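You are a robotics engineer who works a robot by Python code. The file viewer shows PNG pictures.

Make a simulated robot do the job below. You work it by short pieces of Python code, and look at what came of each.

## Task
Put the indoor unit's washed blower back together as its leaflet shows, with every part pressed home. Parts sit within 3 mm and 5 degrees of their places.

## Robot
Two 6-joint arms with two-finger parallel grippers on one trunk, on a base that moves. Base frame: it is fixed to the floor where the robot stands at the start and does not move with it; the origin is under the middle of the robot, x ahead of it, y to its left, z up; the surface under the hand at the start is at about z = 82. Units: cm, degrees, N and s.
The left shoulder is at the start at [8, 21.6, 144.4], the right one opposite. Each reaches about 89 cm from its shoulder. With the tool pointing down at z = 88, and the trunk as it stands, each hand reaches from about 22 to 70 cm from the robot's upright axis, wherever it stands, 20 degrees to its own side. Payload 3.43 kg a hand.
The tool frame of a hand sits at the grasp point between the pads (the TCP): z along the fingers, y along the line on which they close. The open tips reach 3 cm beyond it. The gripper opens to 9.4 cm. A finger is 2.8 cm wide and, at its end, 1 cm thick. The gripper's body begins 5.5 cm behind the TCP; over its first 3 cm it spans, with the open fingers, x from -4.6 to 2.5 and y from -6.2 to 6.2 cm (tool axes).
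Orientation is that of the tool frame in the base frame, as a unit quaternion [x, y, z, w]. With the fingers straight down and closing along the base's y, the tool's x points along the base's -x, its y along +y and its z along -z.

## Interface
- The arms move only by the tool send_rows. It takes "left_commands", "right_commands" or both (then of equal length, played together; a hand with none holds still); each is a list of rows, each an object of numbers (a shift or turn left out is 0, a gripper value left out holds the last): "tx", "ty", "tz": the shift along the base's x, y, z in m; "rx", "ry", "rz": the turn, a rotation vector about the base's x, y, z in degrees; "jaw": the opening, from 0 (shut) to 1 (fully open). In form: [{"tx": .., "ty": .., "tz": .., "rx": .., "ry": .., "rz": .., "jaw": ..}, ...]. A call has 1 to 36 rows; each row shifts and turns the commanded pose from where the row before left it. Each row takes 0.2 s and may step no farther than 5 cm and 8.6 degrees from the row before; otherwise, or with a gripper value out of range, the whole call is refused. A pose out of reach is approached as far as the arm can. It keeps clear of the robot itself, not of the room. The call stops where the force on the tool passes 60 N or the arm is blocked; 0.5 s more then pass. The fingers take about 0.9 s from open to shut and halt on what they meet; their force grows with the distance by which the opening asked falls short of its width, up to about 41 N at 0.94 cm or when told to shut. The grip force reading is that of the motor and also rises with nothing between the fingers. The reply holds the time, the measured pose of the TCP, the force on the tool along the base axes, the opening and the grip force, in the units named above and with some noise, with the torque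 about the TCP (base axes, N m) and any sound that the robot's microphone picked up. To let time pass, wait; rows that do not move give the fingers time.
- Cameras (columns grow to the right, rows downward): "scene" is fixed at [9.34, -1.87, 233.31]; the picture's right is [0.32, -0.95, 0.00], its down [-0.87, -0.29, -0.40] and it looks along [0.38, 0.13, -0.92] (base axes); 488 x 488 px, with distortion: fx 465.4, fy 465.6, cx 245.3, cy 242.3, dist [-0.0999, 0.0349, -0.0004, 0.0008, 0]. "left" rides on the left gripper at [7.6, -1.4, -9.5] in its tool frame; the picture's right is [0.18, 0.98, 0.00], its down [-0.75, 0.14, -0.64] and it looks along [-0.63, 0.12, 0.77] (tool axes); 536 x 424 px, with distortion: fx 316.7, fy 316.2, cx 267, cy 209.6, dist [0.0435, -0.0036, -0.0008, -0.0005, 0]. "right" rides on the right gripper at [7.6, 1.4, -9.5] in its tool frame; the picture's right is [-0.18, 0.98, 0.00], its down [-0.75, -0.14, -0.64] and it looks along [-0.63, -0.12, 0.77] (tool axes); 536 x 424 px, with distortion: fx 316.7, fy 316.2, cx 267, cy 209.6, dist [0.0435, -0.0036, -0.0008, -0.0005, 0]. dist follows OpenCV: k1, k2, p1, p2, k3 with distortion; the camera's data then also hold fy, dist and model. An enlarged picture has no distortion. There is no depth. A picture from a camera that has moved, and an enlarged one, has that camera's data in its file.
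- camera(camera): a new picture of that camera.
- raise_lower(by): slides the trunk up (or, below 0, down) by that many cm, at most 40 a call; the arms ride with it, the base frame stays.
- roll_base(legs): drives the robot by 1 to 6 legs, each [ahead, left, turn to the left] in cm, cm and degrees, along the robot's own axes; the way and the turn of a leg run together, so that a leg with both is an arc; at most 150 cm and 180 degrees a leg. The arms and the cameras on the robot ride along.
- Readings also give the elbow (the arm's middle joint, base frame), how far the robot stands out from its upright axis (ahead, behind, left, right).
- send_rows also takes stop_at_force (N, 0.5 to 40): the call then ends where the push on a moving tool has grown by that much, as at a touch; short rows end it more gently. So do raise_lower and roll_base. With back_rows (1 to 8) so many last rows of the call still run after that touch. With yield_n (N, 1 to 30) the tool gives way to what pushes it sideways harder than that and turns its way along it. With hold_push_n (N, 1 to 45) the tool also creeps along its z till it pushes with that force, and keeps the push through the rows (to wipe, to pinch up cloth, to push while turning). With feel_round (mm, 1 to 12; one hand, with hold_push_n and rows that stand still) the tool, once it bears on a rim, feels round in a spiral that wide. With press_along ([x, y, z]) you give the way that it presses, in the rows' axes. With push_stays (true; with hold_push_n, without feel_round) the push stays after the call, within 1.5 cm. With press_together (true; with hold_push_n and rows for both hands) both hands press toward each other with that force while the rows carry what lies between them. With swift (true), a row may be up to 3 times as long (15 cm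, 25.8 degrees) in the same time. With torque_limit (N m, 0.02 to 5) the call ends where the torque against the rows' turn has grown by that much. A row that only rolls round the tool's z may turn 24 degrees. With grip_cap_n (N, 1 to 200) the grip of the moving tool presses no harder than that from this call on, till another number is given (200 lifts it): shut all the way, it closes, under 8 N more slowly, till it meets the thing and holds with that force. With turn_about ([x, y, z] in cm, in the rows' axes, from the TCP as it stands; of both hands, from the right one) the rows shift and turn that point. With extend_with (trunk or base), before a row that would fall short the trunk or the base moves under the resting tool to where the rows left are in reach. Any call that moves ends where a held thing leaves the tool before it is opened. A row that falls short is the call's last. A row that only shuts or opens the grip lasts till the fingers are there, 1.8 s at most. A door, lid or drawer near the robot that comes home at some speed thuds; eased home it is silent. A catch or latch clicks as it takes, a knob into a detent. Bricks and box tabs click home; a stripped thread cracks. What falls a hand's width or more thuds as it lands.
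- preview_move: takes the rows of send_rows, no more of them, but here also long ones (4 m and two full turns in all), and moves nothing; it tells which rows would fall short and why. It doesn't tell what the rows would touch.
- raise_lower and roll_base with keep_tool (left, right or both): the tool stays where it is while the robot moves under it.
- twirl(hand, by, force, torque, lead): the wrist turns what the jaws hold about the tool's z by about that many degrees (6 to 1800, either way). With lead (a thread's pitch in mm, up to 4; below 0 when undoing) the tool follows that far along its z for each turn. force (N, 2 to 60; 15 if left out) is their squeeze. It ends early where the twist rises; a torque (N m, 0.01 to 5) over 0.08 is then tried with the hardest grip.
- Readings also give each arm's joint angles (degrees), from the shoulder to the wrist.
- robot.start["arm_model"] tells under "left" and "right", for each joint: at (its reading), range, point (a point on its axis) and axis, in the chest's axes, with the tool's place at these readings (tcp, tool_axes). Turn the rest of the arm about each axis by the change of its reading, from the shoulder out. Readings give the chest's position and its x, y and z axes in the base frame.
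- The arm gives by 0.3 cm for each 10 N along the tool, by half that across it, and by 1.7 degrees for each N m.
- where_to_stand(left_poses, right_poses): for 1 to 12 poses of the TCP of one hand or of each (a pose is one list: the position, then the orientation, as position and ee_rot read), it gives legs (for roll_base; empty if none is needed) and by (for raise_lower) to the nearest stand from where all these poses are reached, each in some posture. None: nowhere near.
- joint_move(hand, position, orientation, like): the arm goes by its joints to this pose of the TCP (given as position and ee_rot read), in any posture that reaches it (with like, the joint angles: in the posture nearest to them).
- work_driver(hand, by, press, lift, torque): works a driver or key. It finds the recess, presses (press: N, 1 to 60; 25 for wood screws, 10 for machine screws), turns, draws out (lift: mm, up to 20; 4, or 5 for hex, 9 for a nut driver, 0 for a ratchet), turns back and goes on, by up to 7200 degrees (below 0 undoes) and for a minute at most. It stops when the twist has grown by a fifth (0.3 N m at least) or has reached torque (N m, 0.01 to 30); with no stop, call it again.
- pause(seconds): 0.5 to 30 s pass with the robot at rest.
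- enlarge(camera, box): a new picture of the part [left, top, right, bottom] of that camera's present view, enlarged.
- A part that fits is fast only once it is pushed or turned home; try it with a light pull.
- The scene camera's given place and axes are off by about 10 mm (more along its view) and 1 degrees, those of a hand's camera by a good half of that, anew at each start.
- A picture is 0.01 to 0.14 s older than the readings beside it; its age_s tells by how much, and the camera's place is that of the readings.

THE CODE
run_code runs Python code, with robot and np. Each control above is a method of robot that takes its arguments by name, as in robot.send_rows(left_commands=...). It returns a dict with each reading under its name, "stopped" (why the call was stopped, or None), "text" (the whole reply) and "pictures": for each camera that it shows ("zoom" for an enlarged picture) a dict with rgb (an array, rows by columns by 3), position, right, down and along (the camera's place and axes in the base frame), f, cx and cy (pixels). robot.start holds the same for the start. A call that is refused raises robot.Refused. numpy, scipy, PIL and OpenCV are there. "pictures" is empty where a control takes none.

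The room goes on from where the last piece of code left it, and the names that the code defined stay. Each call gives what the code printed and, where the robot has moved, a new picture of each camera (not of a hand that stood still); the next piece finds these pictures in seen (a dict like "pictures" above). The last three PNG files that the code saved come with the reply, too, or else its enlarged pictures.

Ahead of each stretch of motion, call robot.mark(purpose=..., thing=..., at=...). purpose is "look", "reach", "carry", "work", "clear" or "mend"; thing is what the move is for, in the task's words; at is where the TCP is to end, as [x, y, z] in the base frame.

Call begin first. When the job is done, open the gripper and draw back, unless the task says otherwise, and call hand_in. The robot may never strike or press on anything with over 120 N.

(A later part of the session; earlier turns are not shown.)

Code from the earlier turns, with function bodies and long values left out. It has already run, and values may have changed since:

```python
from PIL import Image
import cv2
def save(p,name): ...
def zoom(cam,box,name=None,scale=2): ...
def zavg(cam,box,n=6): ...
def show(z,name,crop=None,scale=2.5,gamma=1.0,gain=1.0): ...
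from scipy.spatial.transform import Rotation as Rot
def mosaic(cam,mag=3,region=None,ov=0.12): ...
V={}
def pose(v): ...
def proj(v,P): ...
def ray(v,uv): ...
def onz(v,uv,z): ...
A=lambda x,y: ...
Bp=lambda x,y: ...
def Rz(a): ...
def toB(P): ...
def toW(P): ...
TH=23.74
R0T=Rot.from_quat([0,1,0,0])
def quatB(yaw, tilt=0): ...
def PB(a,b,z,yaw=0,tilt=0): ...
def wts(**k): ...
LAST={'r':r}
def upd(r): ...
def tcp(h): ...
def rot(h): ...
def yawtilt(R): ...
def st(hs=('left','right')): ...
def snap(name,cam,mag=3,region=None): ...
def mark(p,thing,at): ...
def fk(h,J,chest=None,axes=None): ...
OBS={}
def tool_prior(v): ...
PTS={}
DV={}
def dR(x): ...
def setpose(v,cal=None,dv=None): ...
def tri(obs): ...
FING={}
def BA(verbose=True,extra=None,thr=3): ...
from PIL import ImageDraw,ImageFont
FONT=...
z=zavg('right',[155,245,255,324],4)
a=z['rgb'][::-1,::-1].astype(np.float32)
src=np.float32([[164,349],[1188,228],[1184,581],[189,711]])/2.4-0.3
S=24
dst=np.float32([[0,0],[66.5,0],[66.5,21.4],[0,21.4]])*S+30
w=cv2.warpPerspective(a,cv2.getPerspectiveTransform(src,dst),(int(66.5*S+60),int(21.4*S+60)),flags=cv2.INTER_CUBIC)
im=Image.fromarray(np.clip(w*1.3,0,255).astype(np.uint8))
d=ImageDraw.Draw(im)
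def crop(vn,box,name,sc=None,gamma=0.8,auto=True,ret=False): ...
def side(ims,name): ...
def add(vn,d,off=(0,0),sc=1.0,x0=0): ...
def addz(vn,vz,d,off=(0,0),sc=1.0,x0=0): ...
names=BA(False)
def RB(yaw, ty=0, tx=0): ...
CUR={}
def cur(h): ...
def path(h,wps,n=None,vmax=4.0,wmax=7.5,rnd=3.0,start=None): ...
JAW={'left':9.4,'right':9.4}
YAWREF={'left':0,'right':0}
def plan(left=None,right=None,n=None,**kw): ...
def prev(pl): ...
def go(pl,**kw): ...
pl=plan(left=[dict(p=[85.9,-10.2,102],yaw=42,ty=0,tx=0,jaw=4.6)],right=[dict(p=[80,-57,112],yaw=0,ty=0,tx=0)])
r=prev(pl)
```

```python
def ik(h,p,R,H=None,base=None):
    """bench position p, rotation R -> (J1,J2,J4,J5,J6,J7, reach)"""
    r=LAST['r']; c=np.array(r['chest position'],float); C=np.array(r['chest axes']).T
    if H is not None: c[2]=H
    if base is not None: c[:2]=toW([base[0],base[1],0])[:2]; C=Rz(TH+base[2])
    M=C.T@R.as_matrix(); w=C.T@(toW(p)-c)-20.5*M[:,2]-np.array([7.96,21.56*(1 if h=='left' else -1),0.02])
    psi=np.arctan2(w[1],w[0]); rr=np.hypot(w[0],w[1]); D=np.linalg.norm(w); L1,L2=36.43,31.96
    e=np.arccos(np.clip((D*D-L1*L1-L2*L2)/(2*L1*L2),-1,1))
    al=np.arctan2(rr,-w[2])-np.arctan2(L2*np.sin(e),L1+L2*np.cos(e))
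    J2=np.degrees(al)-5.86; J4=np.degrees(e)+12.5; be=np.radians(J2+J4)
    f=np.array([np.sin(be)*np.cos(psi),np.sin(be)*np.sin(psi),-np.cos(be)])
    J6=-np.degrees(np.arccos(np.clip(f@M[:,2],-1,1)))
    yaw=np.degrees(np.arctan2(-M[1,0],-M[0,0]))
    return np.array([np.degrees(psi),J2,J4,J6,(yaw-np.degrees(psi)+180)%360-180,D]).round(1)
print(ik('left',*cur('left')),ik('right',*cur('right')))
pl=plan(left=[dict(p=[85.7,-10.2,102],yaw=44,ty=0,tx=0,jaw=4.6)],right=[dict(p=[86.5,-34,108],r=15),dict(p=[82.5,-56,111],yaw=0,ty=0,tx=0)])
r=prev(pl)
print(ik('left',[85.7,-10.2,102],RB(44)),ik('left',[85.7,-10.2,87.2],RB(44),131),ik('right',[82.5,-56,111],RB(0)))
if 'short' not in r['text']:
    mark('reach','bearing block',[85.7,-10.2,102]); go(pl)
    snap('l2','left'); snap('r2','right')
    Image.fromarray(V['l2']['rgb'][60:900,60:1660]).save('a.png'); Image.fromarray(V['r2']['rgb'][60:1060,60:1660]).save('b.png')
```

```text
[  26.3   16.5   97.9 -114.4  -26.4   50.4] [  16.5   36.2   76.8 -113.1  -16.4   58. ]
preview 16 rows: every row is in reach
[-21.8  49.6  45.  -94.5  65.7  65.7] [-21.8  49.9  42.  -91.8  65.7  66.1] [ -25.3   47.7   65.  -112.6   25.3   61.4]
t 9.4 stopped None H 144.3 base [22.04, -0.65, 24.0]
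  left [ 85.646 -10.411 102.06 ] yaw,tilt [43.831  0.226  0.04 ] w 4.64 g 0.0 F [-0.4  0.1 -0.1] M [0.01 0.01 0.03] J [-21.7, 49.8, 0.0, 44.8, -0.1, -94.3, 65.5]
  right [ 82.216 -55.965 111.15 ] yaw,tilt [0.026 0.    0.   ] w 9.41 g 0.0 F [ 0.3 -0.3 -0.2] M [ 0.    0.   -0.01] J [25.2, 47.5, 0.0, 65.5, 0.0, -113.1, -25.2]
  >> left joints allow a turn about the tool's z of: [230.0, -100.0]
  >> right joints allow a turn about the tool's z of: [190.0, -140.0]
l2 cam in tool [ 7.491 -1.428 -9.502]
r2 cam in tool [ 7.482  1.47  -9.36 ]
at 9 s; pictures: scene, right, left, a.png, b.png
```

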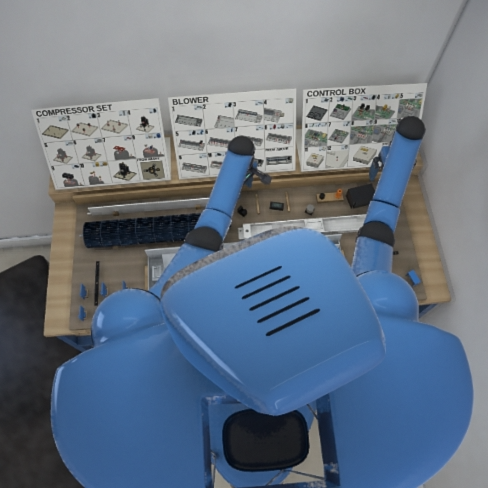

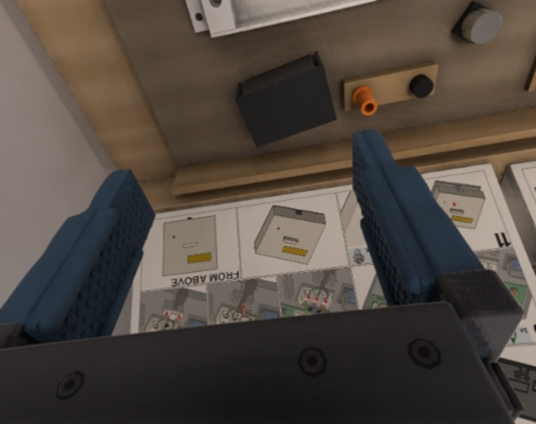

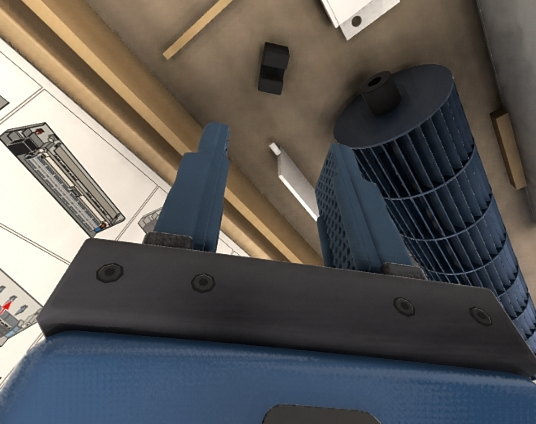

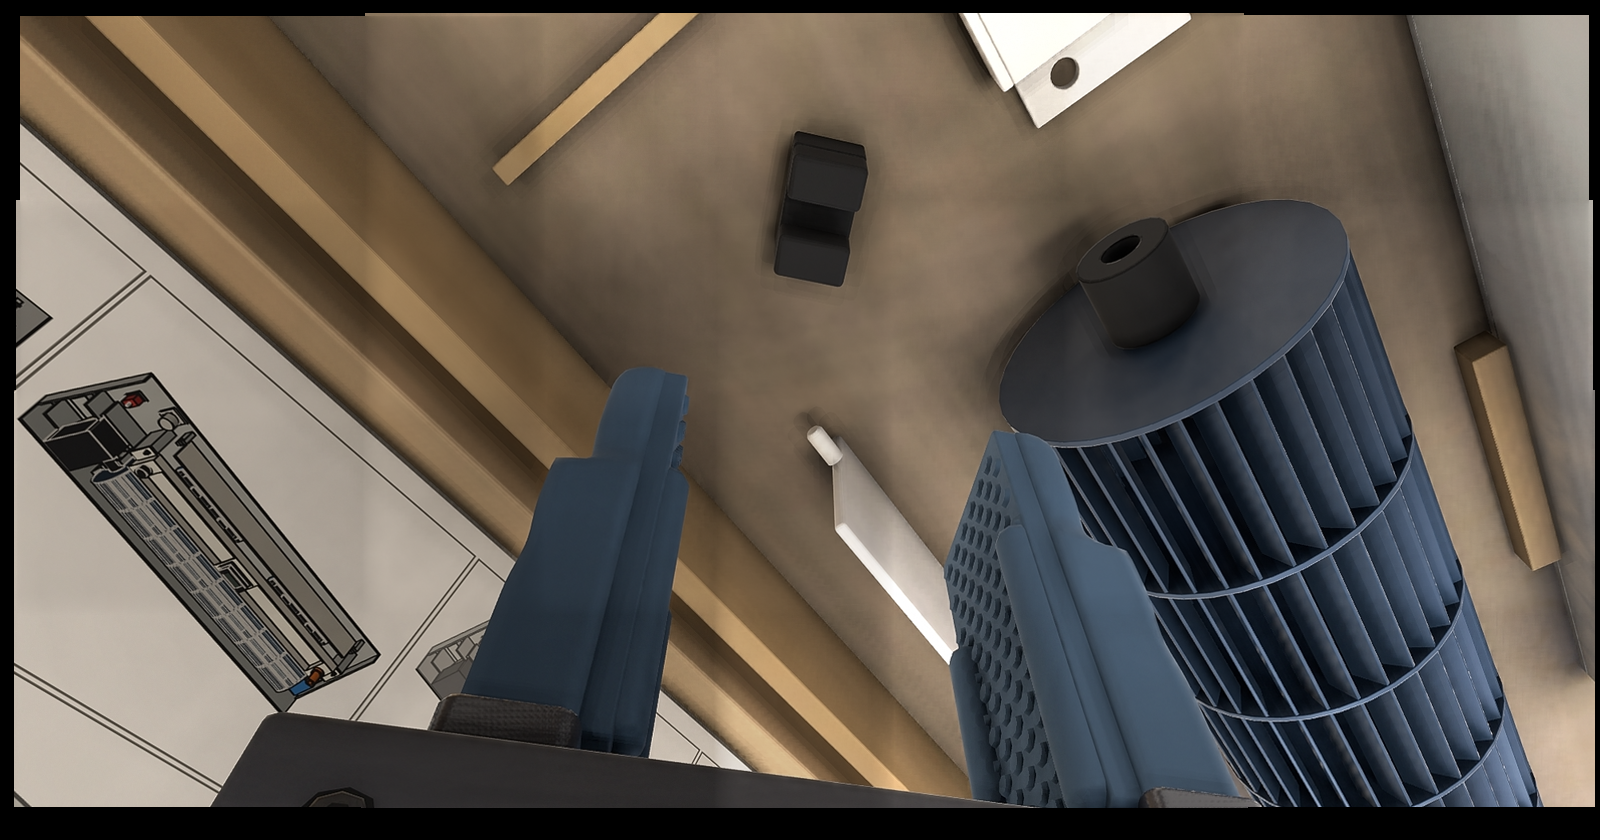

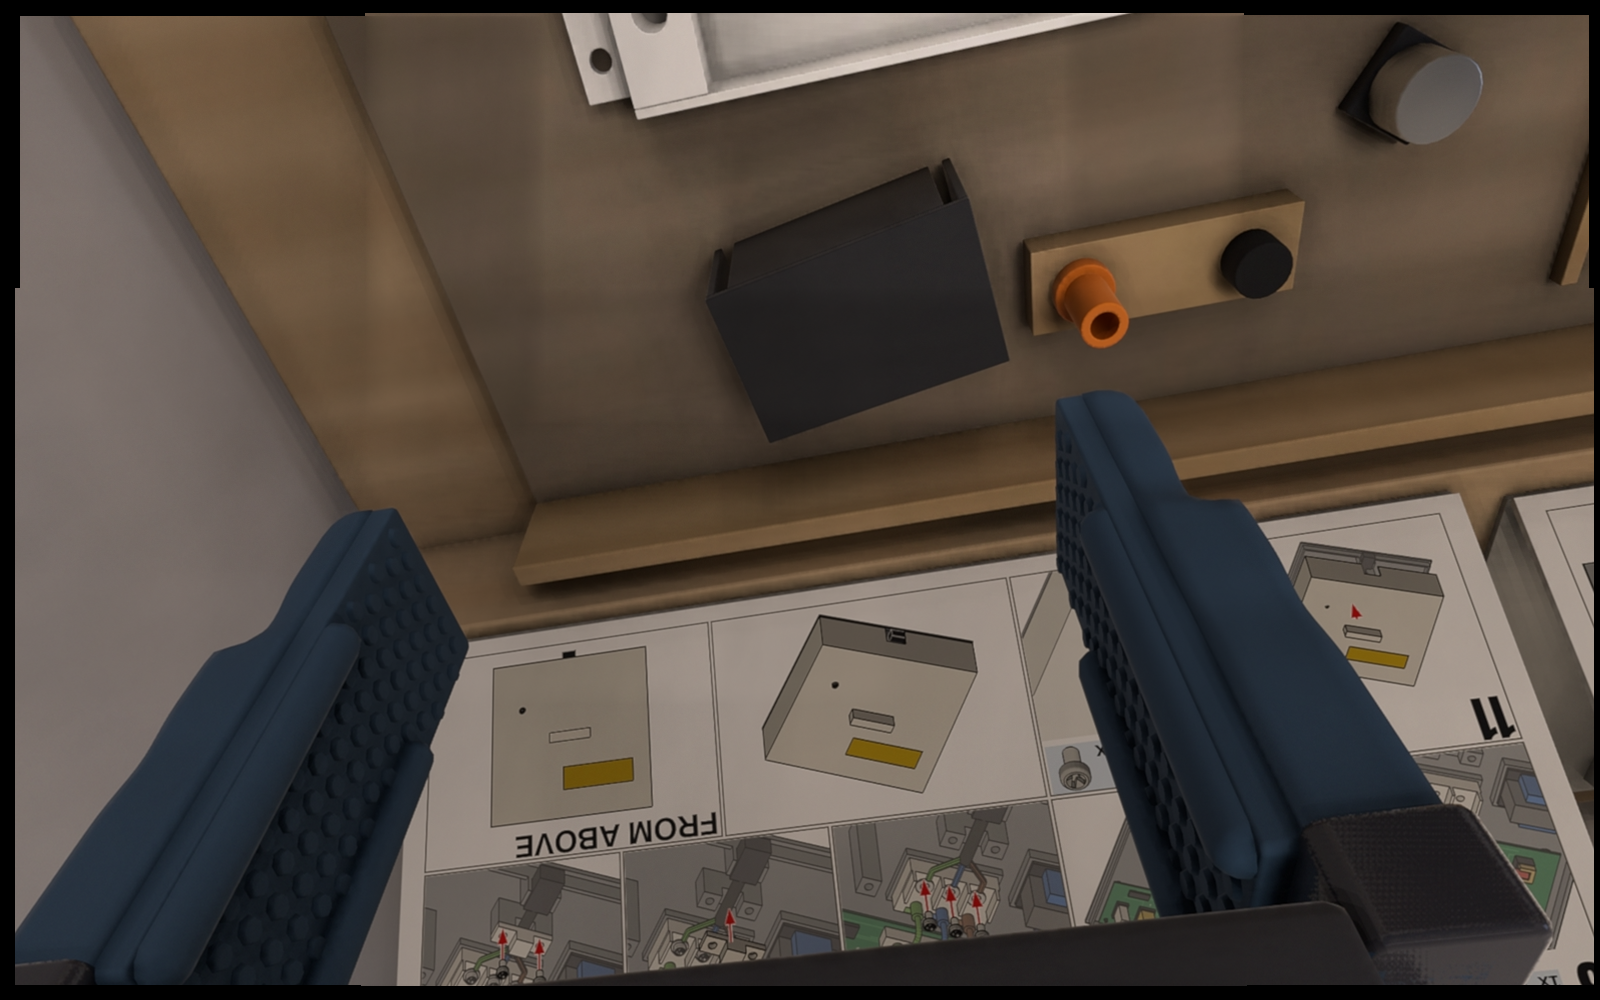

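```python
add('l2',dict(panLe=(1065,73),panLeB=(1038,128),panLcB=(1006,92),st1B=(500,175),beBN=(864,145),beBR=(795,130),beTF=(774,273),beTL=(842,287),flapTR=(838,529),hubC=(1120,249),st3R=(1474,364)),(60,60))
add('r1',dict(hubC=(1098,95),lfA=(459,763),lfB=(480,777),lfC=(730,743),lfD=(1000,706)),(60,60))
add('l2',dict(lfD=(475,556)),(60,60))
add('r2',dict(panRe=(600,60),panRcB=(637,119),panReB=(590,105),stepTop=(1433,98),plugTop=(1255,266),spoutTop=(1105,325),blkBL=(1293,288),blkBR=(1033,335),blkFL=(1304,202),covBL=(1009,361),covBR=(770,443),covFR=(706,300),covFL=(970,200),lfA=(1514,497)),(60,60))
add('s0',dict(panRe=(932,334),panReB=(940,316),spoutTop=(660,164),blkBR=(678,172),blkFL=(525,225),covBL=(713,152),covBR=(857,119),covFR=(891,199),covFL=(744,238),lfA=(392,42)),(1500,1100))
add('r0',dict(blkFL=(1088,918)))
del OBS[('r0','blkFL')]
FING['l2']={(1,-1):np.array([687+60,376+60.]),(1,1):np.array([993+60,431+60.]),(-1,1):np.array([944+60,574+60.])}
def extra(P):
    o=[]
    def eq(keys,ax,s):
        ks=[k for k in keys if k in P]
        if len(ks)>1:
            v=np.array([P[k][ax] for k in ks]); o.extend((v-v.mean())/s)
    for ks,ax,s in EQ: eq(ks,ax,s)
    return np.array(o)
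EQ=[(['s1','s2','s3','s4','s5','s6'],2,.02),(['l1h1','l1h2','l1h3','l2h1','l2h2','l2h3'],2,.03),(['panLh','panRh','panLcB','panRcB'],2,.04),(['panLe','panRe','panLeB','panReB'],2,.04),
    (['rampTL','rampTR'],2,.04),(['beBN','beBR','beBL'],2,.05),(['covBL','covBR','covFR','covFL'],2,.03),(['vbk1','vbk3'],2,.04),(['st1B','st2B','st1F','st2F'],2,.05)]
names=BA(True,extra)
for k in names: print(k,toB(PTS[k]))
```

```text
left [ 0.162 -0.466 -0.728  0.048 -0.057 -0.293] +- [0.09 0.06 0.13 0.19 0.21 0.1 ]
right [ 0.217  0.933  0.735 -0.307 -0.315 -0.437] +- [0.06 0.04 0.12 0.1  0.13 0.07]
scene [ 0.62  -0.352 -0.701  0.234 -0.023  0.745] +- [0.46 0.46 0.31 0.16 0.18 0.07]
finger [1.377 0.051 2.997] cost 63.01563488198616 161
l0 [ 0.001  0.03   0.007 -0.001  0.002  0.017]
l1 [-0.035 -0.053 -0.009 -0.016  0.005  0.005]
l2 [ 0.001  0.042  0.013  0.015  0.003 -0.003]
r0 [ 0.007  0.034  0.011  0.024 -0.013  0.003]
r1 [ 0.043 -0.01  -0.016 -0.    -0.009 -0.001]
r2 [-0.017 -0.042 -0.005 -0.01   0.015 -0.028]
  fing l0 1 -1 [1.  0.1]
  fing l0 -1 -1 [-1.2 -1.8]
  fing l0 1 1 [0.3 0.2]
  fing l0 -1 1 [-1.7  3. ]
  fing l2 1 -1 [0.9 0.3]
  fing l2 1 1 [0.9 0.2]
  fing l2 -1 1 [-0.9 -1.8]
  res r0 st1F [2.9 7.3]
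  res r0 blkBL [2.2 2.5]
  fing r0 1 -1 [-1.4  0.5]
  fing r0 -1 -1 [2.  3.9]
  fing r0 1 1 [-0.   0.1]
  fing r0 -1 1 [ 0.3 -4.5]
  res r2 plugTop [1.6 2.7]
  res s0 stepTop [1.2 2.9]
  res s0 plugTop [1.5 3.9]
  res s0 covFL [ 0.8 -3.9]
  res s1 pedBR [ 1.8 -1.5]
beBL [86.225 -8.423 83.026]
beBN [ 83.974 -10.573  83.037]
beBR [ 85.31  -11.984  83.012]
beTF [87.572 -9.816 85.456]
beTL [86.199 -8.445 85.622]
beTR [ 85.278 -11.943  85.568]
blkBL [ 90.653 -37.659  84.632]
blkBR [ 90.553 -47.323  84.928]
blkFL [ 87.626 -37.663  84.597]
covBL [ 90.013 -48.747  87.946]
covBR [ 91.653 -57.738  87.942]
covFL [ 84.332 -49.729  87.937]
covFR [ 85.997 -58.763  87.94 ]
dispBL [ 88.848 -20.646  84.368]
dispBR [ 87.698 -25.455  84.816]
flapTR [89.773 -3.446 88.655]
hubC [79.537 -5.795 87.515]
l1cL [70.718 42.015 83.31 ]
l1cR [71.006 41.027 82.684]
l1h2 [62.73  41.331 83.321]
l1h3 [69.759 41.434 83.321]
l2h1 [ 65.883 -48.614  83.321]
l2h2 [ 65.917 -55.617  83.324]
lfA [ 98.22  -30.342  89.431]
lfD [98.4   -9.45  89.965]
panLcB [ 80.17  -10.058  85.193]
panLe [78.588 -9.061 83.402]
panLeB [79.776 -8.288 83.409]
panLh [ 77.47  -11.312  85.18 ]
panMBL [ 80.098 -31.876  85.142]
panRcB [ 80.731 -60.033  85.192]
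panRe [ 79.139 -61.059  83.41 ]
panReB [ 80.342 -61.797  83.4  ]
panRh [ 77.957 -58.813  85.188]
pedBL [66.034 21.524 87.015]
pedBR [66.123 18.665 86.87 ]
plugTop [ 89.141 -39.576  85.877]
postLBL [57.47  20.924 89.983]
postLBR [57.525 19.391 89.845]
rampBL [66.647 18.211 83.417]
rampBR [ 66.535 -29.496  84.406]
rampTL [70.111 18.261 86.853]
rampTR [ 70.604 -29.706  86.867]
s2 [55.209  6.588 83.505]
s3 [55.281 -0.367 83.499]
s6 [ 55.508 -25.403  83.503]
sideRF [ 49.215 -42.911  85.963]
spoutTop [ 89.222 -45.434  88.211]
st1B [ 92.646 -15.965  83.738]
st1F [ 84.731 -16.015  83.722]
st2B [ 92.769 -26.994  83.73 ]
st2F [ 84.853 -26.999  83.741]
stepTop [ 84.606 -34.568  85.661]
stripLB [67.407 24.581 84.194]
swTop [ 69.749 -55.182  86.526]
vbk1 [61.299 45.139 87.415]
vbk3 [61.486 31.157 87.411]
wallBL [70.304 23.039 83.065]
wallTLb [70.427 23.287 90.943]
at 9 s; pictures: none, as the robot has not moved
```

```python
TH=24.36
def trunk(by,**kw):
    r=upd(robot.raise_lower(by=float(by),**kw)); CUR.clear(); st(); return r
c=toB((PTS['beBN']+PTS['beTF']+PTS['beBL']+PTS['beBR'])/4); print(c)
mark('reach','bearing block',[c[0],c[1],90])
trunk(-12)
snap('l3','left'); snap('r3','right')
Image.fromarray(V['l3']['rgb'][60:900,60:1660]).save('a.png'); Image.fromarray(V['r3']['rgb'][60:1060,60:1660]).save('b.png')
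```

```text
[ 85.655 -11.127  83.633]
t 11.4 stopped None H 132.44 base [22.04, -0.65, 24.0]
  left [ 85.716 -11.213  90.17 ] yaw,tilt [43.211  0.226  0.038] w 4.64 g 0.1 F [ 0.8 -0.2 -0.8] M [0.   0.05 0.03] J [-21.7, 49.9, 0.0, 44.5, -0.1, -94.1, 65.5]
  right [ 81.612 -56.766  99.21 ] yaw,tilt [-0.594  0.     0.   ] w 9.41 g 0.1 F [-0.4 -0.6 -0.3] M [-0.03 -0.03  0.  ] J [25.1, 47.5, 0.0, 65.5, 0.0, -113.0, -25.1]
l3 cam in tool [ 7.548 -1.342 -9.322]
r3 cam in tool [ 7.589  1.451 -9.48 ]
at 11 s; pictures: scene, right, left, a.png, b.png
```

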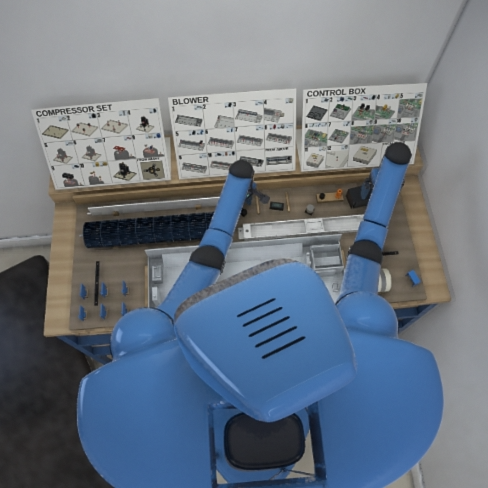

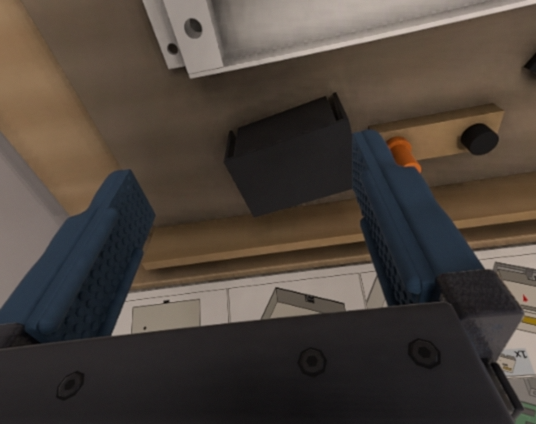

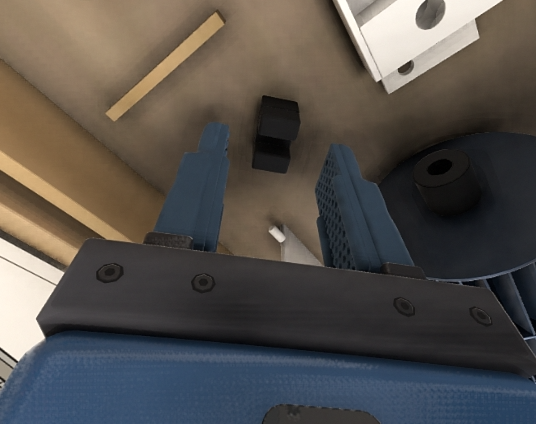

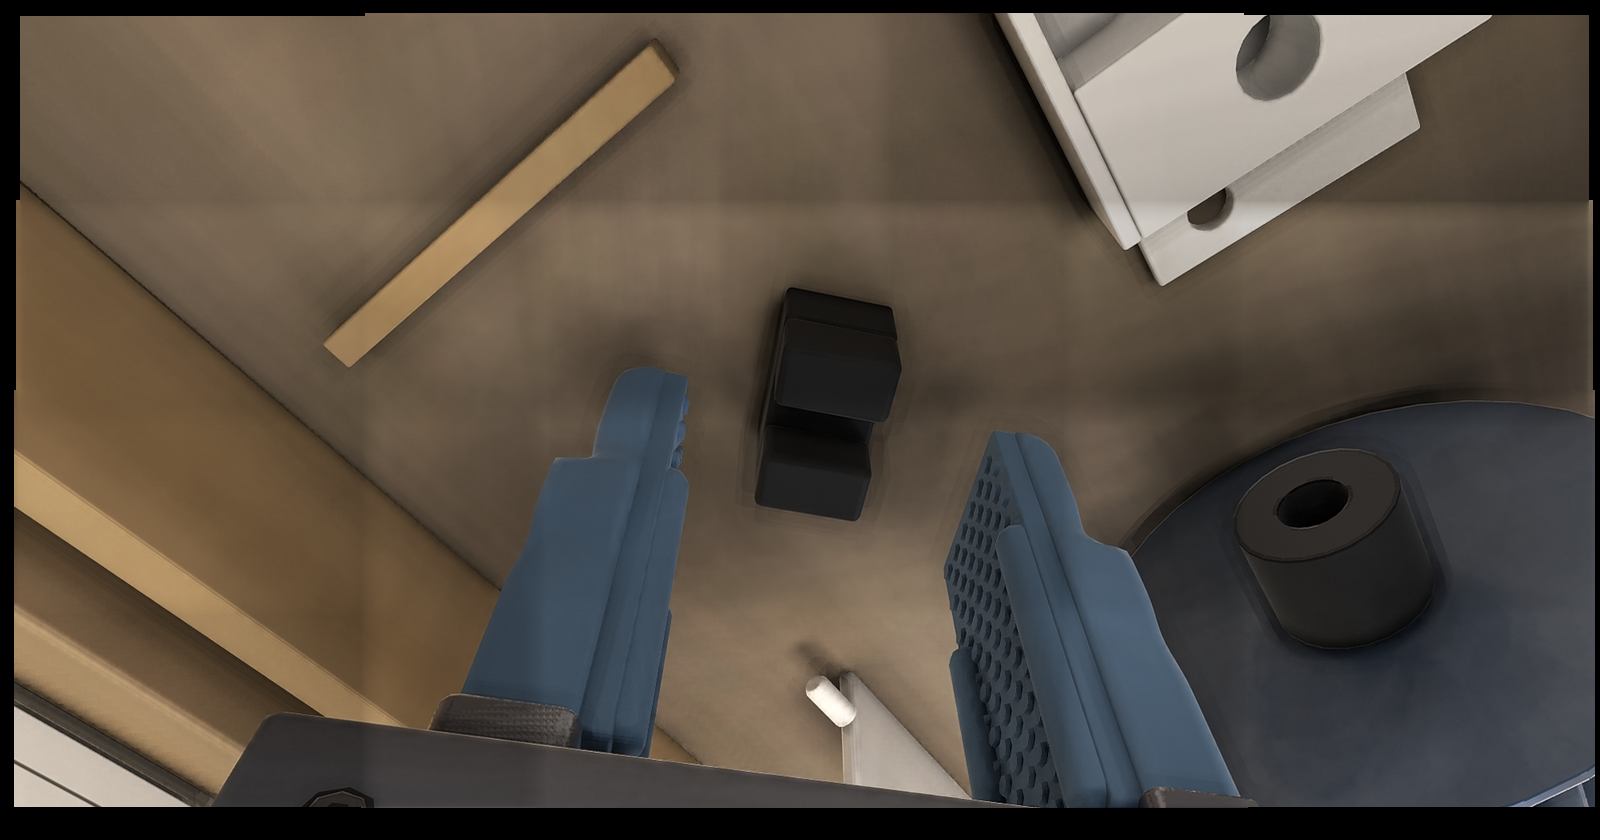

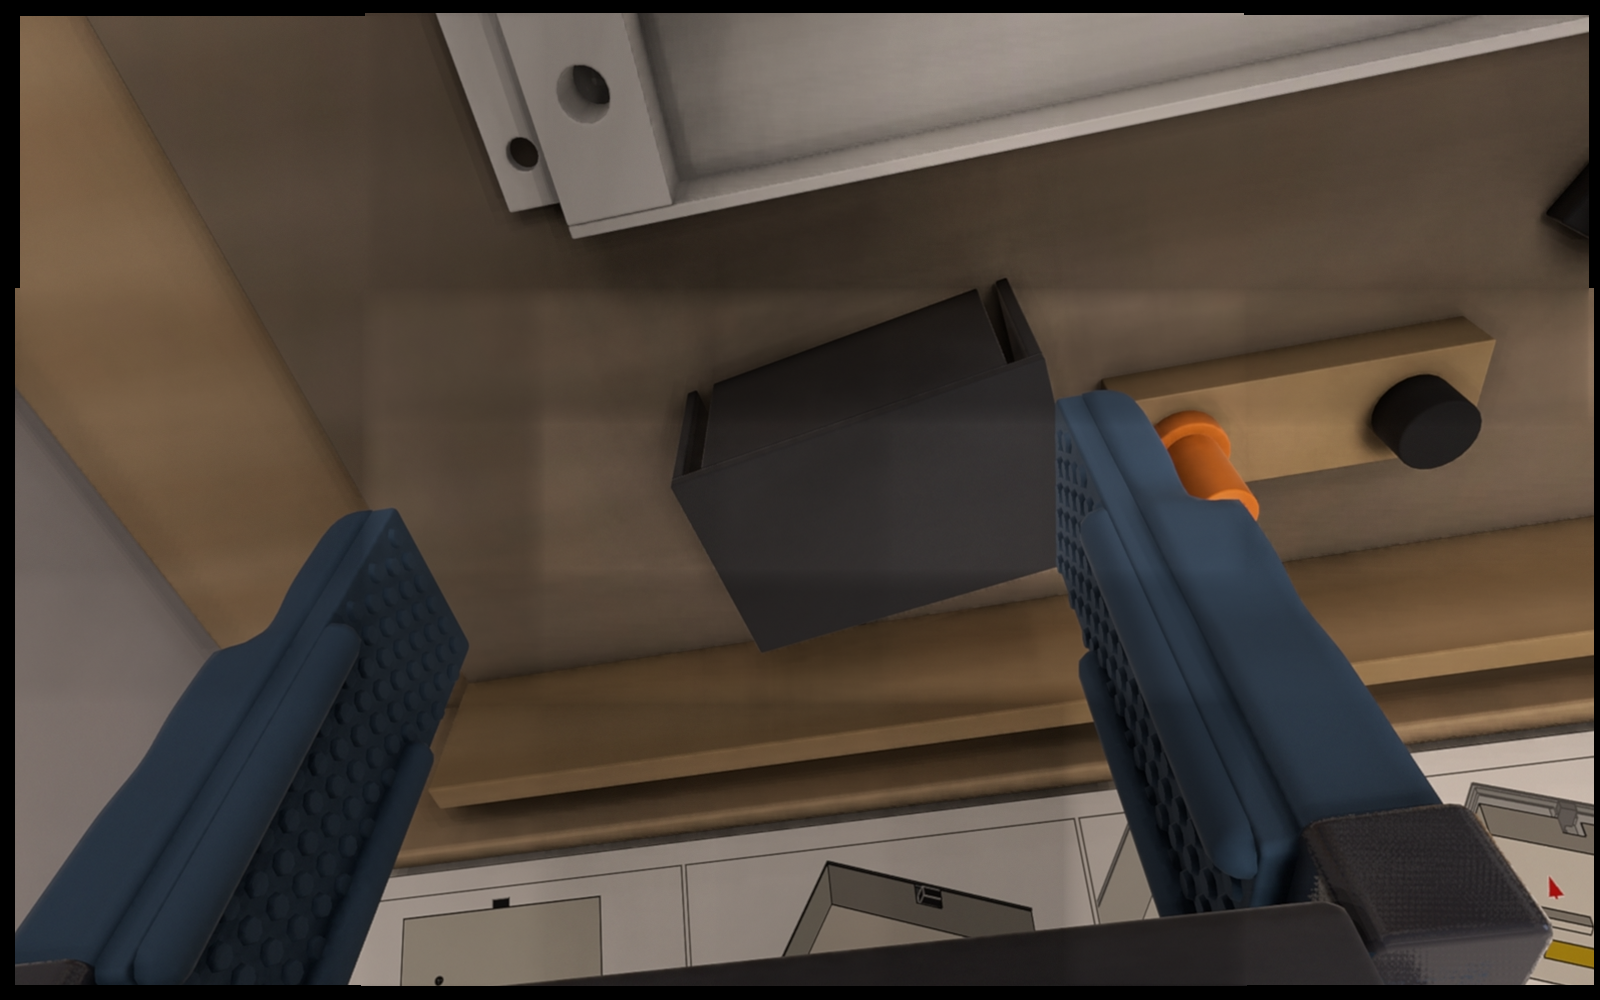

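```python
V['s3']=mosaic('scene',6,[125,225,400,320]); V['s3']['name']='s3'
add('l3',dict(panLh=(1279,51),panLeB=(1162,287),panLcB=(1126,250),panLe=(1211,207),st1B=(336,357),st1F=(661,66),beBN=(893,307),beBR=(788,287),beTF=(754,504),beTL=(860,522),hubC=(1313,503)),(60,60))
add('r3',dict(panRh=(583,94),panRe=(522,154),panRcB=(574,238),panReB=(510,212),covFR=(671,487),covFL=(1044,356),covBR=(762,653),blkFL=(1495,340),plugTop=(1440,433)),(60,60))
for k in [('r0','st1F'),('s0','plugTop'),('s0','stepTop'),('s0','covFL')]: OBS.pop(k,None)
names=BA(True,extra)
for k in names:
    if k[:2] in('be','pa','hu','co'): print(k,toB(PTS[k]))
print(toB(V['l3']['Tp']))
crop('s3',[1850,1500,2300,1850],'a.png',3,gamma=1)
```

```text
left [ 0.181 -0.443 -0.694  0.089 -0.183 -0.237] +- [0.07 0.05 0.12 0.17 0.18 0.09]
right [ 0.221  0.917  0.778 -0.336 -0.438 -0.46 ] +- [0.05 0.03 0.12 0.09 0.11 0.07]
scene [ 0.305 -0.695 -0.984  0.368 -0.181  0.773] +- [0.41 0.44 0.29 0.15 0.17 0.07]
finger [1.376 0.042 2.994] cost 65.17134183114683 193
l0 [ 0.011  0.042  0.007  0.002 -0.001  0.025]
l1 [-0.023 -0.055  0.005 -0.018  0.001  0.013]
l2 [ 0.012  0.052  0.022  0.019 -0.005  0.011]
l3 [-0.067 -0.036 -0.02  -0.007  0.016 -0.032]
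r0 [ 0.003  0.055 -0.005  0.035 -0.013  0.015]
r1 [ 0.04  -0.006  0.018 -0.    -0.012 -0.014]
r2 [-0.04  -0.028 -0.014 -0.005  0.022 -0.016]
r3 [ 0.063 -0.024 -0.012 -0.014 -0.011 -0.009]
  fing l0 1 -1 [0.8 0.3]
  fing l0 -1 -1 [-1.2 -1.6]
  fing l0 1 1 [0.1 0.1]
  fing l0 -1 1 [-1.8  2.9]
  fing l2 1 -1 [0.9 0.5]
  fing l2 1 1 [0.3 0.1]
  fing l2 -1 1 [-1.3 -1.9]
  res r0 blkBL [2.1 2.2]
  fing r0 1 -1 [-1.9  0.4]
  fing r0 -1 -1 [1.8 3.9]
  fing r0 1 1 [ 0.3 -0.1]
  fing r0 -1 1 [ 0.4 -4.6]
  res r2 plugTop [7.9 2.3]
  res s0 blkFL [0.2 3.1]
  res s1 pedBR [ 1.6 -1.4]
beBL [86.161 -9.351 83.123]
beBN [ 83.878 -11.475  83.137]
beBR [ 85.214 -12.893  83.11 ]
beTF [ 87.499 -10.759  85.549]
beTL [86.128 -9.373 85.681]
beTR [ 85.185 -12.858  85.626]
covBL [ 89.471 -49.684  88.068]
covBR [ 91.055 -58.654  88.068]
covFL [ 83.719 -50.672  88.062]
covFR [ 85.361 -59.649  88.065]
hubC [79.51  -6.667 87.603]
panLcB [ 80.123 -10.915  85.229]
panLe [78.552 -9.903 83.428]
panLeB [79.745 -9.128 83.45 ]
panLh [ 77.359 -12.179  85.226]
panMBL [ 79.808 -32.725  85.153]
panRcB [ 80.114 -60.823  85.239]
panRe [ 78.528 -61.857  83.443]
panReB [ 79.719 -62.622  83.435]
panRh [ 77.329 -59.6    85.238]
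[ 85.639 -11.199  90.121]
a.png s3 off [1850, 1500] sc 3
at 11 s; pictures: a.png
```

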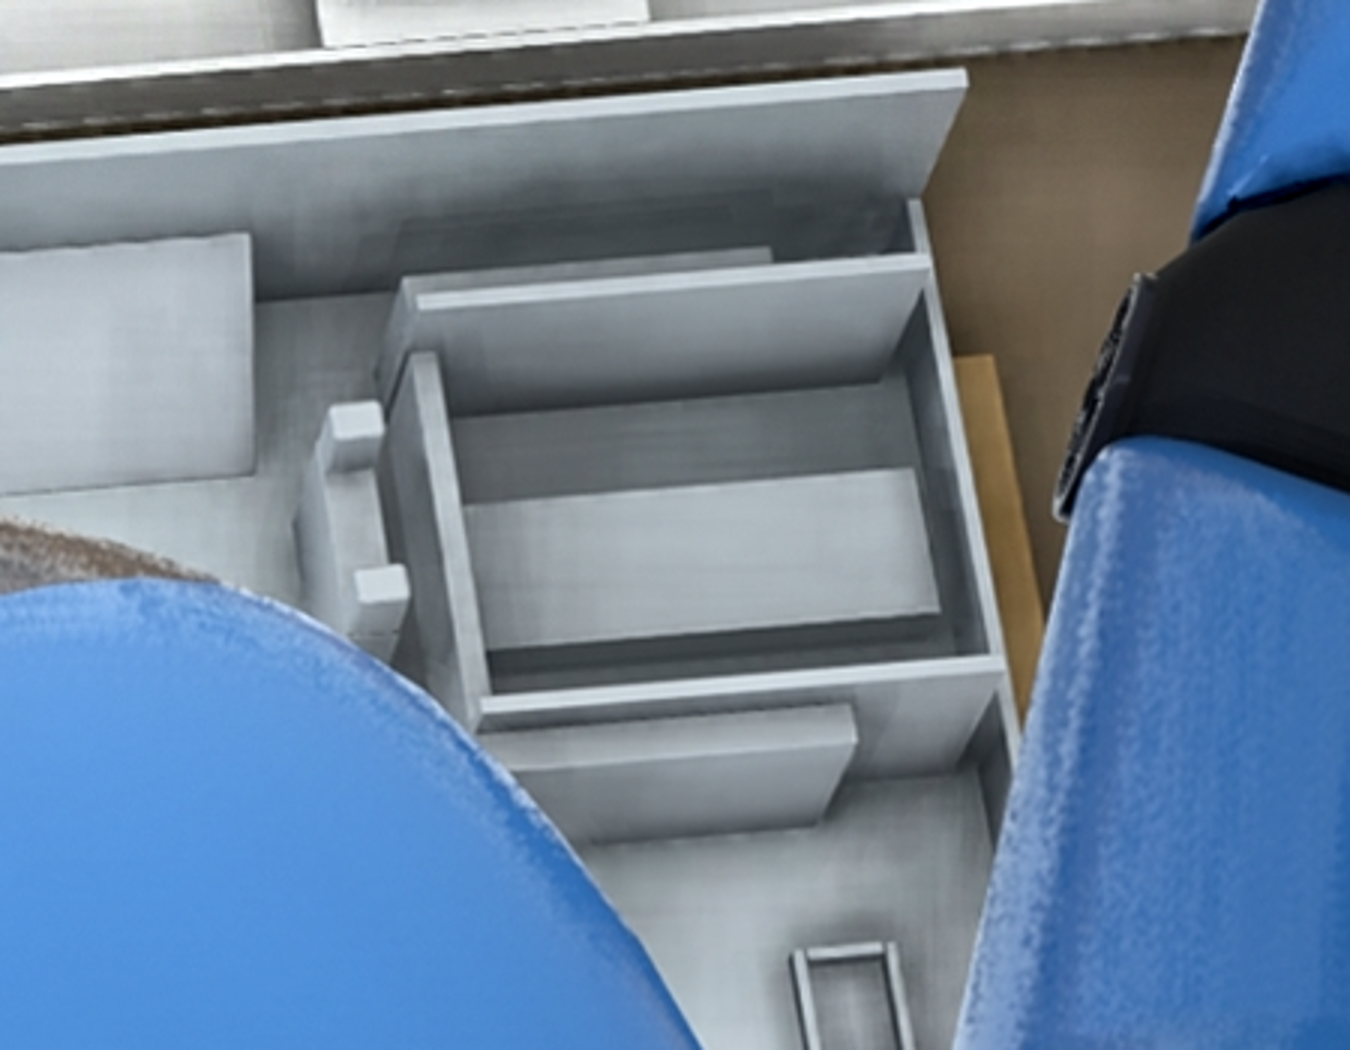

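```python
add('s3',dict(wallTRb=(965,69),mwBRf=(930,268),mwBRb=(928,254),mwBLf=(417,308),mwFRf=(1006,670),mwFRb=(1004,655),mwFLf=(478,714),stopBR=(436,352),stopBL=(411,353),barBR=(915,467),barFR=(941,612),ledFRf=(857,741),ledFRb=(852,704),ledFRlow=(815,825),forkB=(356,420),forkF=(381,583),rampTR=(248,234),rampBR=(254,474)),(1850,1500),3)
add('r0',dict(wallTRb=(638,1211),mwBRb=(580,1000),mwBRf=(570,990),mwBLf=(1113,720),mwFRf=(213,660),mwFRb=(227,673),mwFLf=(800,311),stopBR=(1063,646),stopBL=(1088,633),barBR=(495,726),barFR=(376,610),ledFRf=(335,487),ledFRb=(372,521),ledFRlow=(370,317),forkB=(1133,578),forkF=(1007,405),rampTR=(1335,667),rampBR=(1193,381)),(560,400),2.5)
OBS.pop(('r2','plugTop')); OBS.pop(('s0','rampTR')); OBS.pop(('s0','rampBR'))
EQ+= [(['wallTLb','wallTRb'],2,.04),(['mwBRf','mwBRb','mwBLf','mwFRf','mwFRb','mwFLf'],2,.04)]
names=BA(False,extra)
for k in names:
    if k[:2] in('wa','mw','st','ba','le','fo','ra','be'): print(k,toB(PTS[k]))
def setcur(h,vn):
    v=V[vn]; CUR[h]=(toB(v['Tp']),Rot.from_matrix(v['TR']))
def grip(h,cm=0,**kw):
    r=upd(robot.send_rows(**{h+'_commands':[dict(jaw=float(cm/9.4))]},**kw)); JAW[h]=cm; st((h,)); return r
setcur('left','l3')
c=toB((PTS['beBN']+PTS['beTF']+PTS['beBL']+PTS['beBR'])/4); print(c,cur('left')[0])
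mark('reach','bearing block',[c[0],c[1],87.15])
go(plan(left=[dict(p=[c[0],c[1],87.15],yaw=42.6,ty=0,tx=0,jaw=3.4)]))
grip('left',0)
```

```text
left [ 0.177 -0.449 -0.693  0.075 -0.169 -0.254] +- [0.07 0.05 0.12 0.17 0.18 0.09]
right [ 0.223  0.916  0.779 -0.336 -0.448 -0.469] +- [0.05 0.03 0.11 0.09 0.11 0.07]
scene [ 0.396 -0.794 -0.935  0.394 -0.147  0.794] +- [0.39 0.38 0.27 0.13 0.16 0.06]
finger [1.376 0.041 2.994] cost 61.09774028583315 215
  res s0 blkFL [0.3 3. ]
  res s1 pedBR [ 1.7 -1.4]
barBR [ 65.347 -42.71   84.857]
barFR [ 62.338 -42.68   84.972]
beBL [86.159 -9.353 83.128]
beBN [ 83.876 -11.477  83.142]
beBR [ 85.212 -12.894  83.115]
beTF [ 87.497 -10.761  85.553]
beTL [86.126 -9.375 85.685]
beTR [ 85.176 -12.86   85.647]
forkB [ 65.462 -31.514  89.233]
forkF [ 62.293 -31.562  89.015]
ledFRb [ 59.658 -40.058  87.765]
ledFRf [ 58.852 -39.986  87.971]
ledFRlow [ 58.74  -39.906  83.754]
mwBLf [ 67.675 -33.     89.027]
mwBRb [ 67.938 -42.649  89.03 ]
mwBRf [ 67.657 -42.637  89.031]
mwFLf [ 59.622 -32.957  89.033]
mwFRb [ 59.895 -42.684  89.027]
mwFRf [ 59.606 -42.675  89.029]
rampBL [66.891 17.476 83.411]
rampBR [ 66.773 -30.384  83.649]
rampTL [70.357 17.486 86.83 ]
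rampTR [ 70.412 -30.426  86.836]
st1B [ 92.495 -16.925  83.836]
st1F [ 84.613 -16.92   83.818]
st2B [ 92.506 -27.964  83.821]
st2F [ 84.593 -27.881  83.83 ]
stepTop [ 84.264 -35.471  85.669]
stopBL [ 67.646 -33.132  86.956]
stopBR [ 67.624 -33.578  86.978]
stripLB [67.725 23.841 84.166]
wallBL [70.61  22.267 83.05 ]
wallTLb [70.718 22.515 90.926]
wallTRb [ 70.786 -43.501  90.929]
[ 85.686 -11.121  83.734] [ 85.638 -11.199  90.123]
t 12.4 stopped None H 132.44 base [22.04, -0.65, 24.0]
  left [ 85.733 -11.079  87.13 ] yaw,tilt [42.639 -0.376  0.172] w 3.42 g 0.2 F [0.3 0.3 0. ] M [-0.03 -0.02  0.01] J [-21.4, 51.4, 0.0, 36.1, 0.1, -87.8, 64.8]
  >> left joints allow a turn about the tool's z of: [230.0, -100.0]
t 13.1 stopped None H 132.44 base [22.04, -0.65, 24.0]
  left [ 85.71  -11.057  87.21 ] yaw,tilt [42.639 -0.358  0.059] w 1.91 g 41.0 F [-0.  -0.1  0.3] M [-0.01 -0.    0.03] J [-21.5, 51.2, 0.0, 36.5, 0.1, -88.0, 64.8]
  >> left joints allow a turn about the tool's z of: [230.0, -100.0]
at 13 s; pictures: scene, left
```

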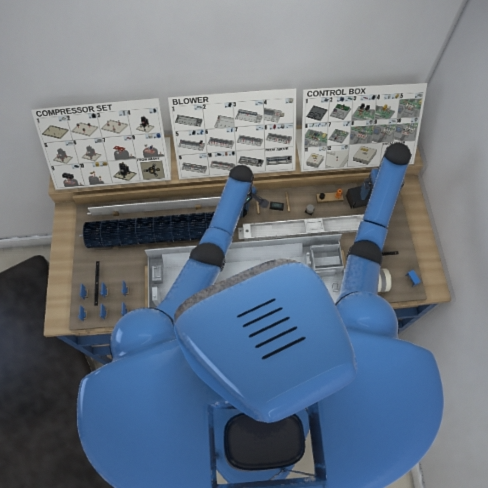

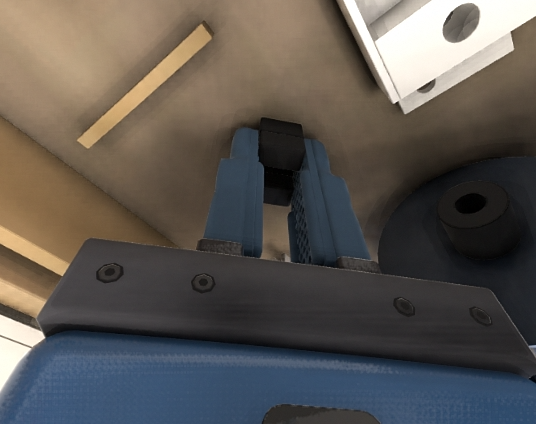

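```python
snap('l4','left')
def ortho(vn,c,half,z,S=None,grid=0.5,gamma=0.8,marks=(),size=700,axes='ab'):
    """top view at height z, a up, b to the left; c=(a,b)"""
    v=V[vn]; setpose(v); ha,hb=(half,half) if np.isscalar(half) else half
    if S is None: S=size/(2*max(ha,hb))
    H,W=int(2*ha*S),int(2*hb*S)
    aa=c[0]+ha-(np.arange(H)+.5)/S; bb=c[1]+hb-(np.arange(W)+.5)/S
    P=np.stack([np.repeat(aa[:,None],W,1),np.repeat(bb[None],H,0),np.full((H,W),z)],-1)
    uv=proj(v,toW(P)).astype(np.float32)
    a=cv2.remap(v['rgb'],uv[...,0],uv[...,1],cv2.INTER_CUBIC).astype(float)
    m=a.sum(2)>0
    if m.any():
        lo,hi=np.percentile(a[m],[0.2,99.8]); a=(a-lo*0.8)/(hi-lo*0.8+1e-6)*250
    im=Image.fromarray((255*(np.clip(a,0,255)/255)**gamma).astype(np.uint8)); d=ImageDraw.Draw(im)
    X=lambda b:(c[1]+hb-b)*S; Y=lambda a_:(c[0]+ha-a_)*S
    for b in np.arange(np.ceil((c[1]-hb)/grid)*grid,c[1]+hb,grid):
        d.line([X(b),0,X(b),10],fill='red'); d.line([X(b),H-10,X(b),H],fill='red')
        if abs(b/(2*grid)-round(b/(2*grid)))<1e-6: d.text((X(b)-12,10),'%g'%b,fill='red',font=FONT)
    for a_ in np.arange(np.ceil((c[0]-ha)/grid)*grid,c[0]+ha,grid):
        d.line([0,Y(a_),10,Y(a_)],fill='red'); d.line([W-10,Y(a_),W,Y(a_)],fill='red')
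        if abs(a_/(2*grid)-round(a_/(2*grid)))<1e-6: d.text((12,Y(a_)-8),'%g'%a_,fill='red',font=FONT)
    for m_ in marks:
        d.line([X(m_[1])-6,Y(m_[0]),X(m_[1])+6,Y(m_[0])],fill='lime'); d.line([X(m_[1]),Y(m_[0])-6,X(m_[1]),Y(m_[0])+6],fill='lime')
    d.text((W-150,H-30),'%s z=%.2f'%(vn,z),fill='yellow',font=FONT)
    return im
side([ortho('l0',(63.9,19.4),3.5,87.5),ortho('s1',(63.9,19.4),3.5,87.5)],'a.png')
crop('l4',[700,330,1100,730],'b.png',3,gamma=0.5)
for k in ('pedBL','pedBR','postLBL','postLBR','s2','s3','s6'): print(k,toB(PTS[k]))
```

```text
l4 cam in tool [ 7.576 -1.361 -9.347]
b.png l4 off [700, 330] sc 3
pedBL [66.31  20.798 86.987]
pedBR [66.366 17.939 86.851]
postLBL [57.775 20.303 89.795]
postLBR [57.803 18.76  89.696]
s2 [55.324  5.973 83.484]
s3 [55.318 -0.986 83.479]
s6 [ 55.289 -26.004  83.482]
at 13 s; pictures: a.png, b.png
```

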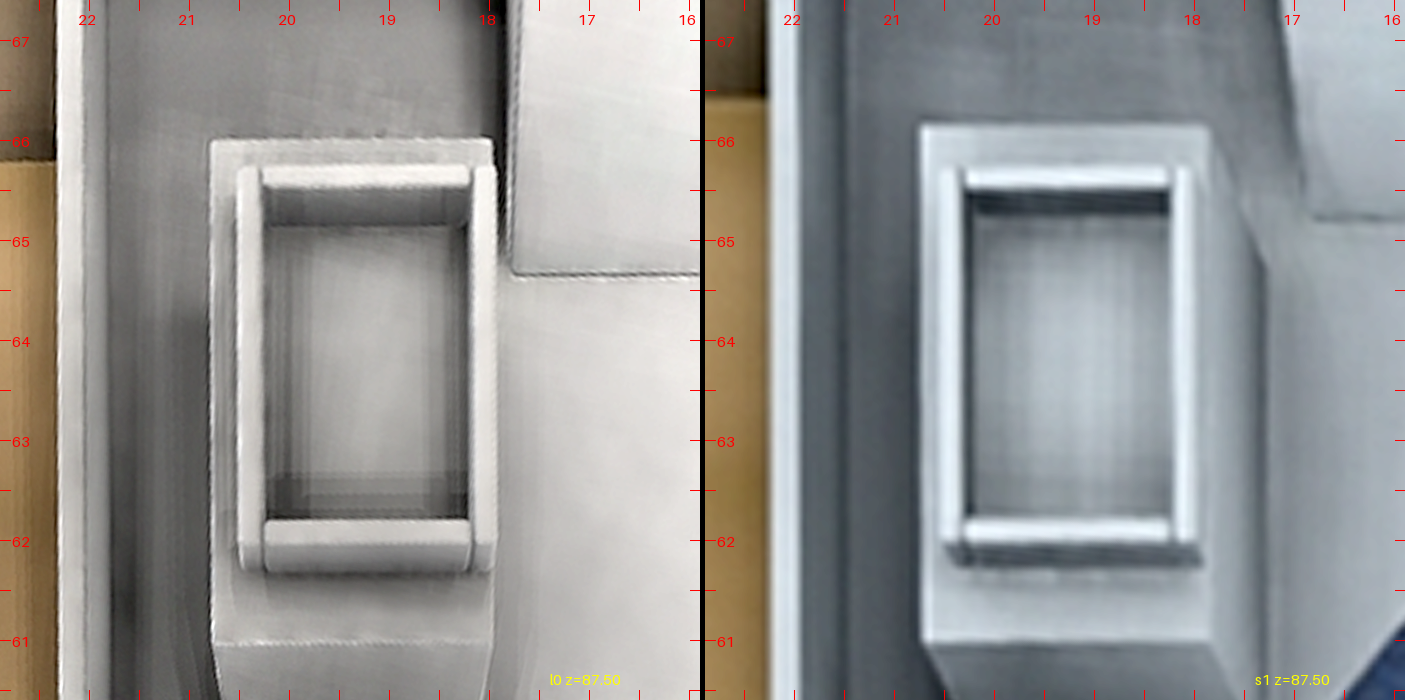

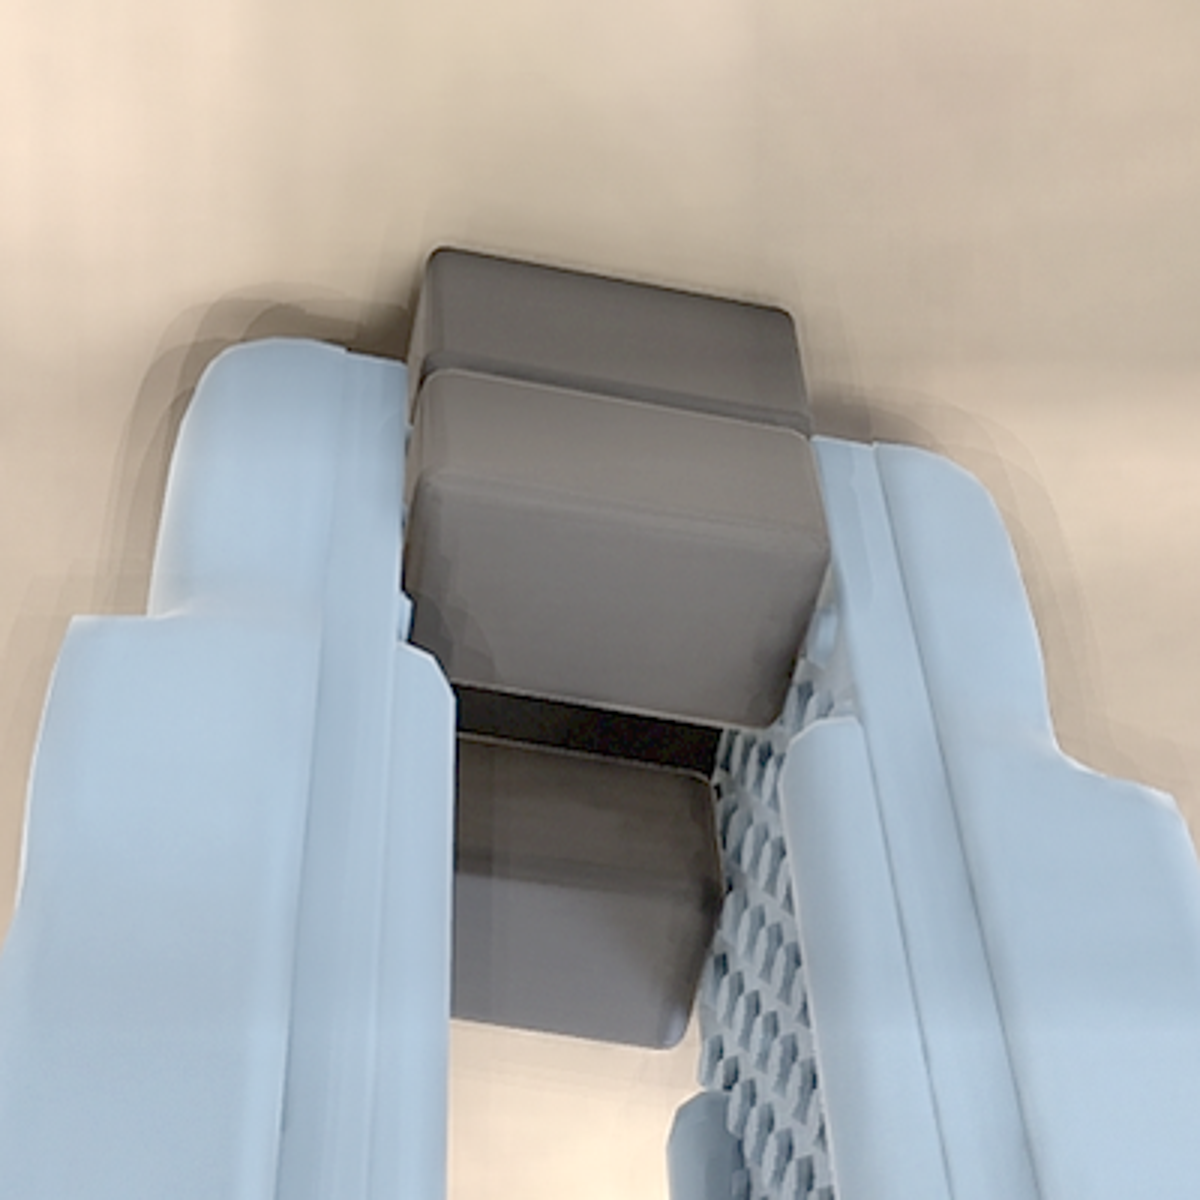

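```python
v=V['l4']; setpose(v)
def intool(v,P): return (np.asarray(P)-v['Tp'])@v['TR']
for uv in [(428,245),(794,308)]:
    u=np.array([(uv[0]+.5)/3-.5+700,(uv[1]+.5)/3-.5+330]); print(intool(v,onz(v,u,83.1)))
print(intool(v,(PTS['beBN']+PTS['beBR'])/2),intool(v,(PTS['beBN']+PTS['beBR']+PTS['beBL']+PTS['beTF'])/4))
mark('carry','bearing block',[63.86,19.22,92.6])
trunk(12)
pl=plan(left=[dict(p=[69,12.5,98.2],yaw=8,r=6),dict(p=[63.86,19.22,92.6],yaw=0,ty=0,tx=0)])
r=prev(pl)
if 'short' not in r['text']:
    go(pl); snap('l5','left'); Image.fromarray(V['l5']['rgb'][60:900,60:1660]).save('a.png')
```

```text
[ 1.549 -0.991  4.085]
[1.571 0.986 4.093]
[ 1.623 -0.067  4.061] [ 0.063 -0.056  3.452]
t 15.2 stopped None H 144.08 base [22.03, -0.65, 24.0]
  left [ 85.619 -11.137  99.11 ] yaw,tilt [42.639 -0.376  0.172] w 1.91 g 41.2 F [ 0.7  0.  -0.5] M [0.01 0.03 0.02] J [-21.5, 51.2, 0.0, 36.9, 0.1, -88.4, 64.8]
  right [ 81.608 -56.896 111.   ] yaw,tilt [-0.594  0.     0.   ] w 9.41 g 0.1 F [ 0.9 -0.3 -0.2] M [0.03 0.02 0.03] J [25.2, 47.7, 0.0, 65.4, 0.0, -113.1, -25.2]
preview 14 rows: every row is in reach
t 18.4 stopped None H 144.09 base [22.04, -0.65, 24.0]
  left [63.96  19.384 92.51 ] yaw,tilt [ 0.237 -0.12  -0.56 ] w 1.91 g 40.7 F [0.7 0.5 0.2] M [ 0.   -0.02  0.01] J [12.1, 1.9, 0.0, 103.6, 0.4, -105.8, -11.2]
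  >> left joints allow a turn about the tool's z of: [160.0, -180.0]
l5 cam in tool [ 7.73  -1.271 -9.542]
at 18 s; pictures: scene, right, left, a.png
```

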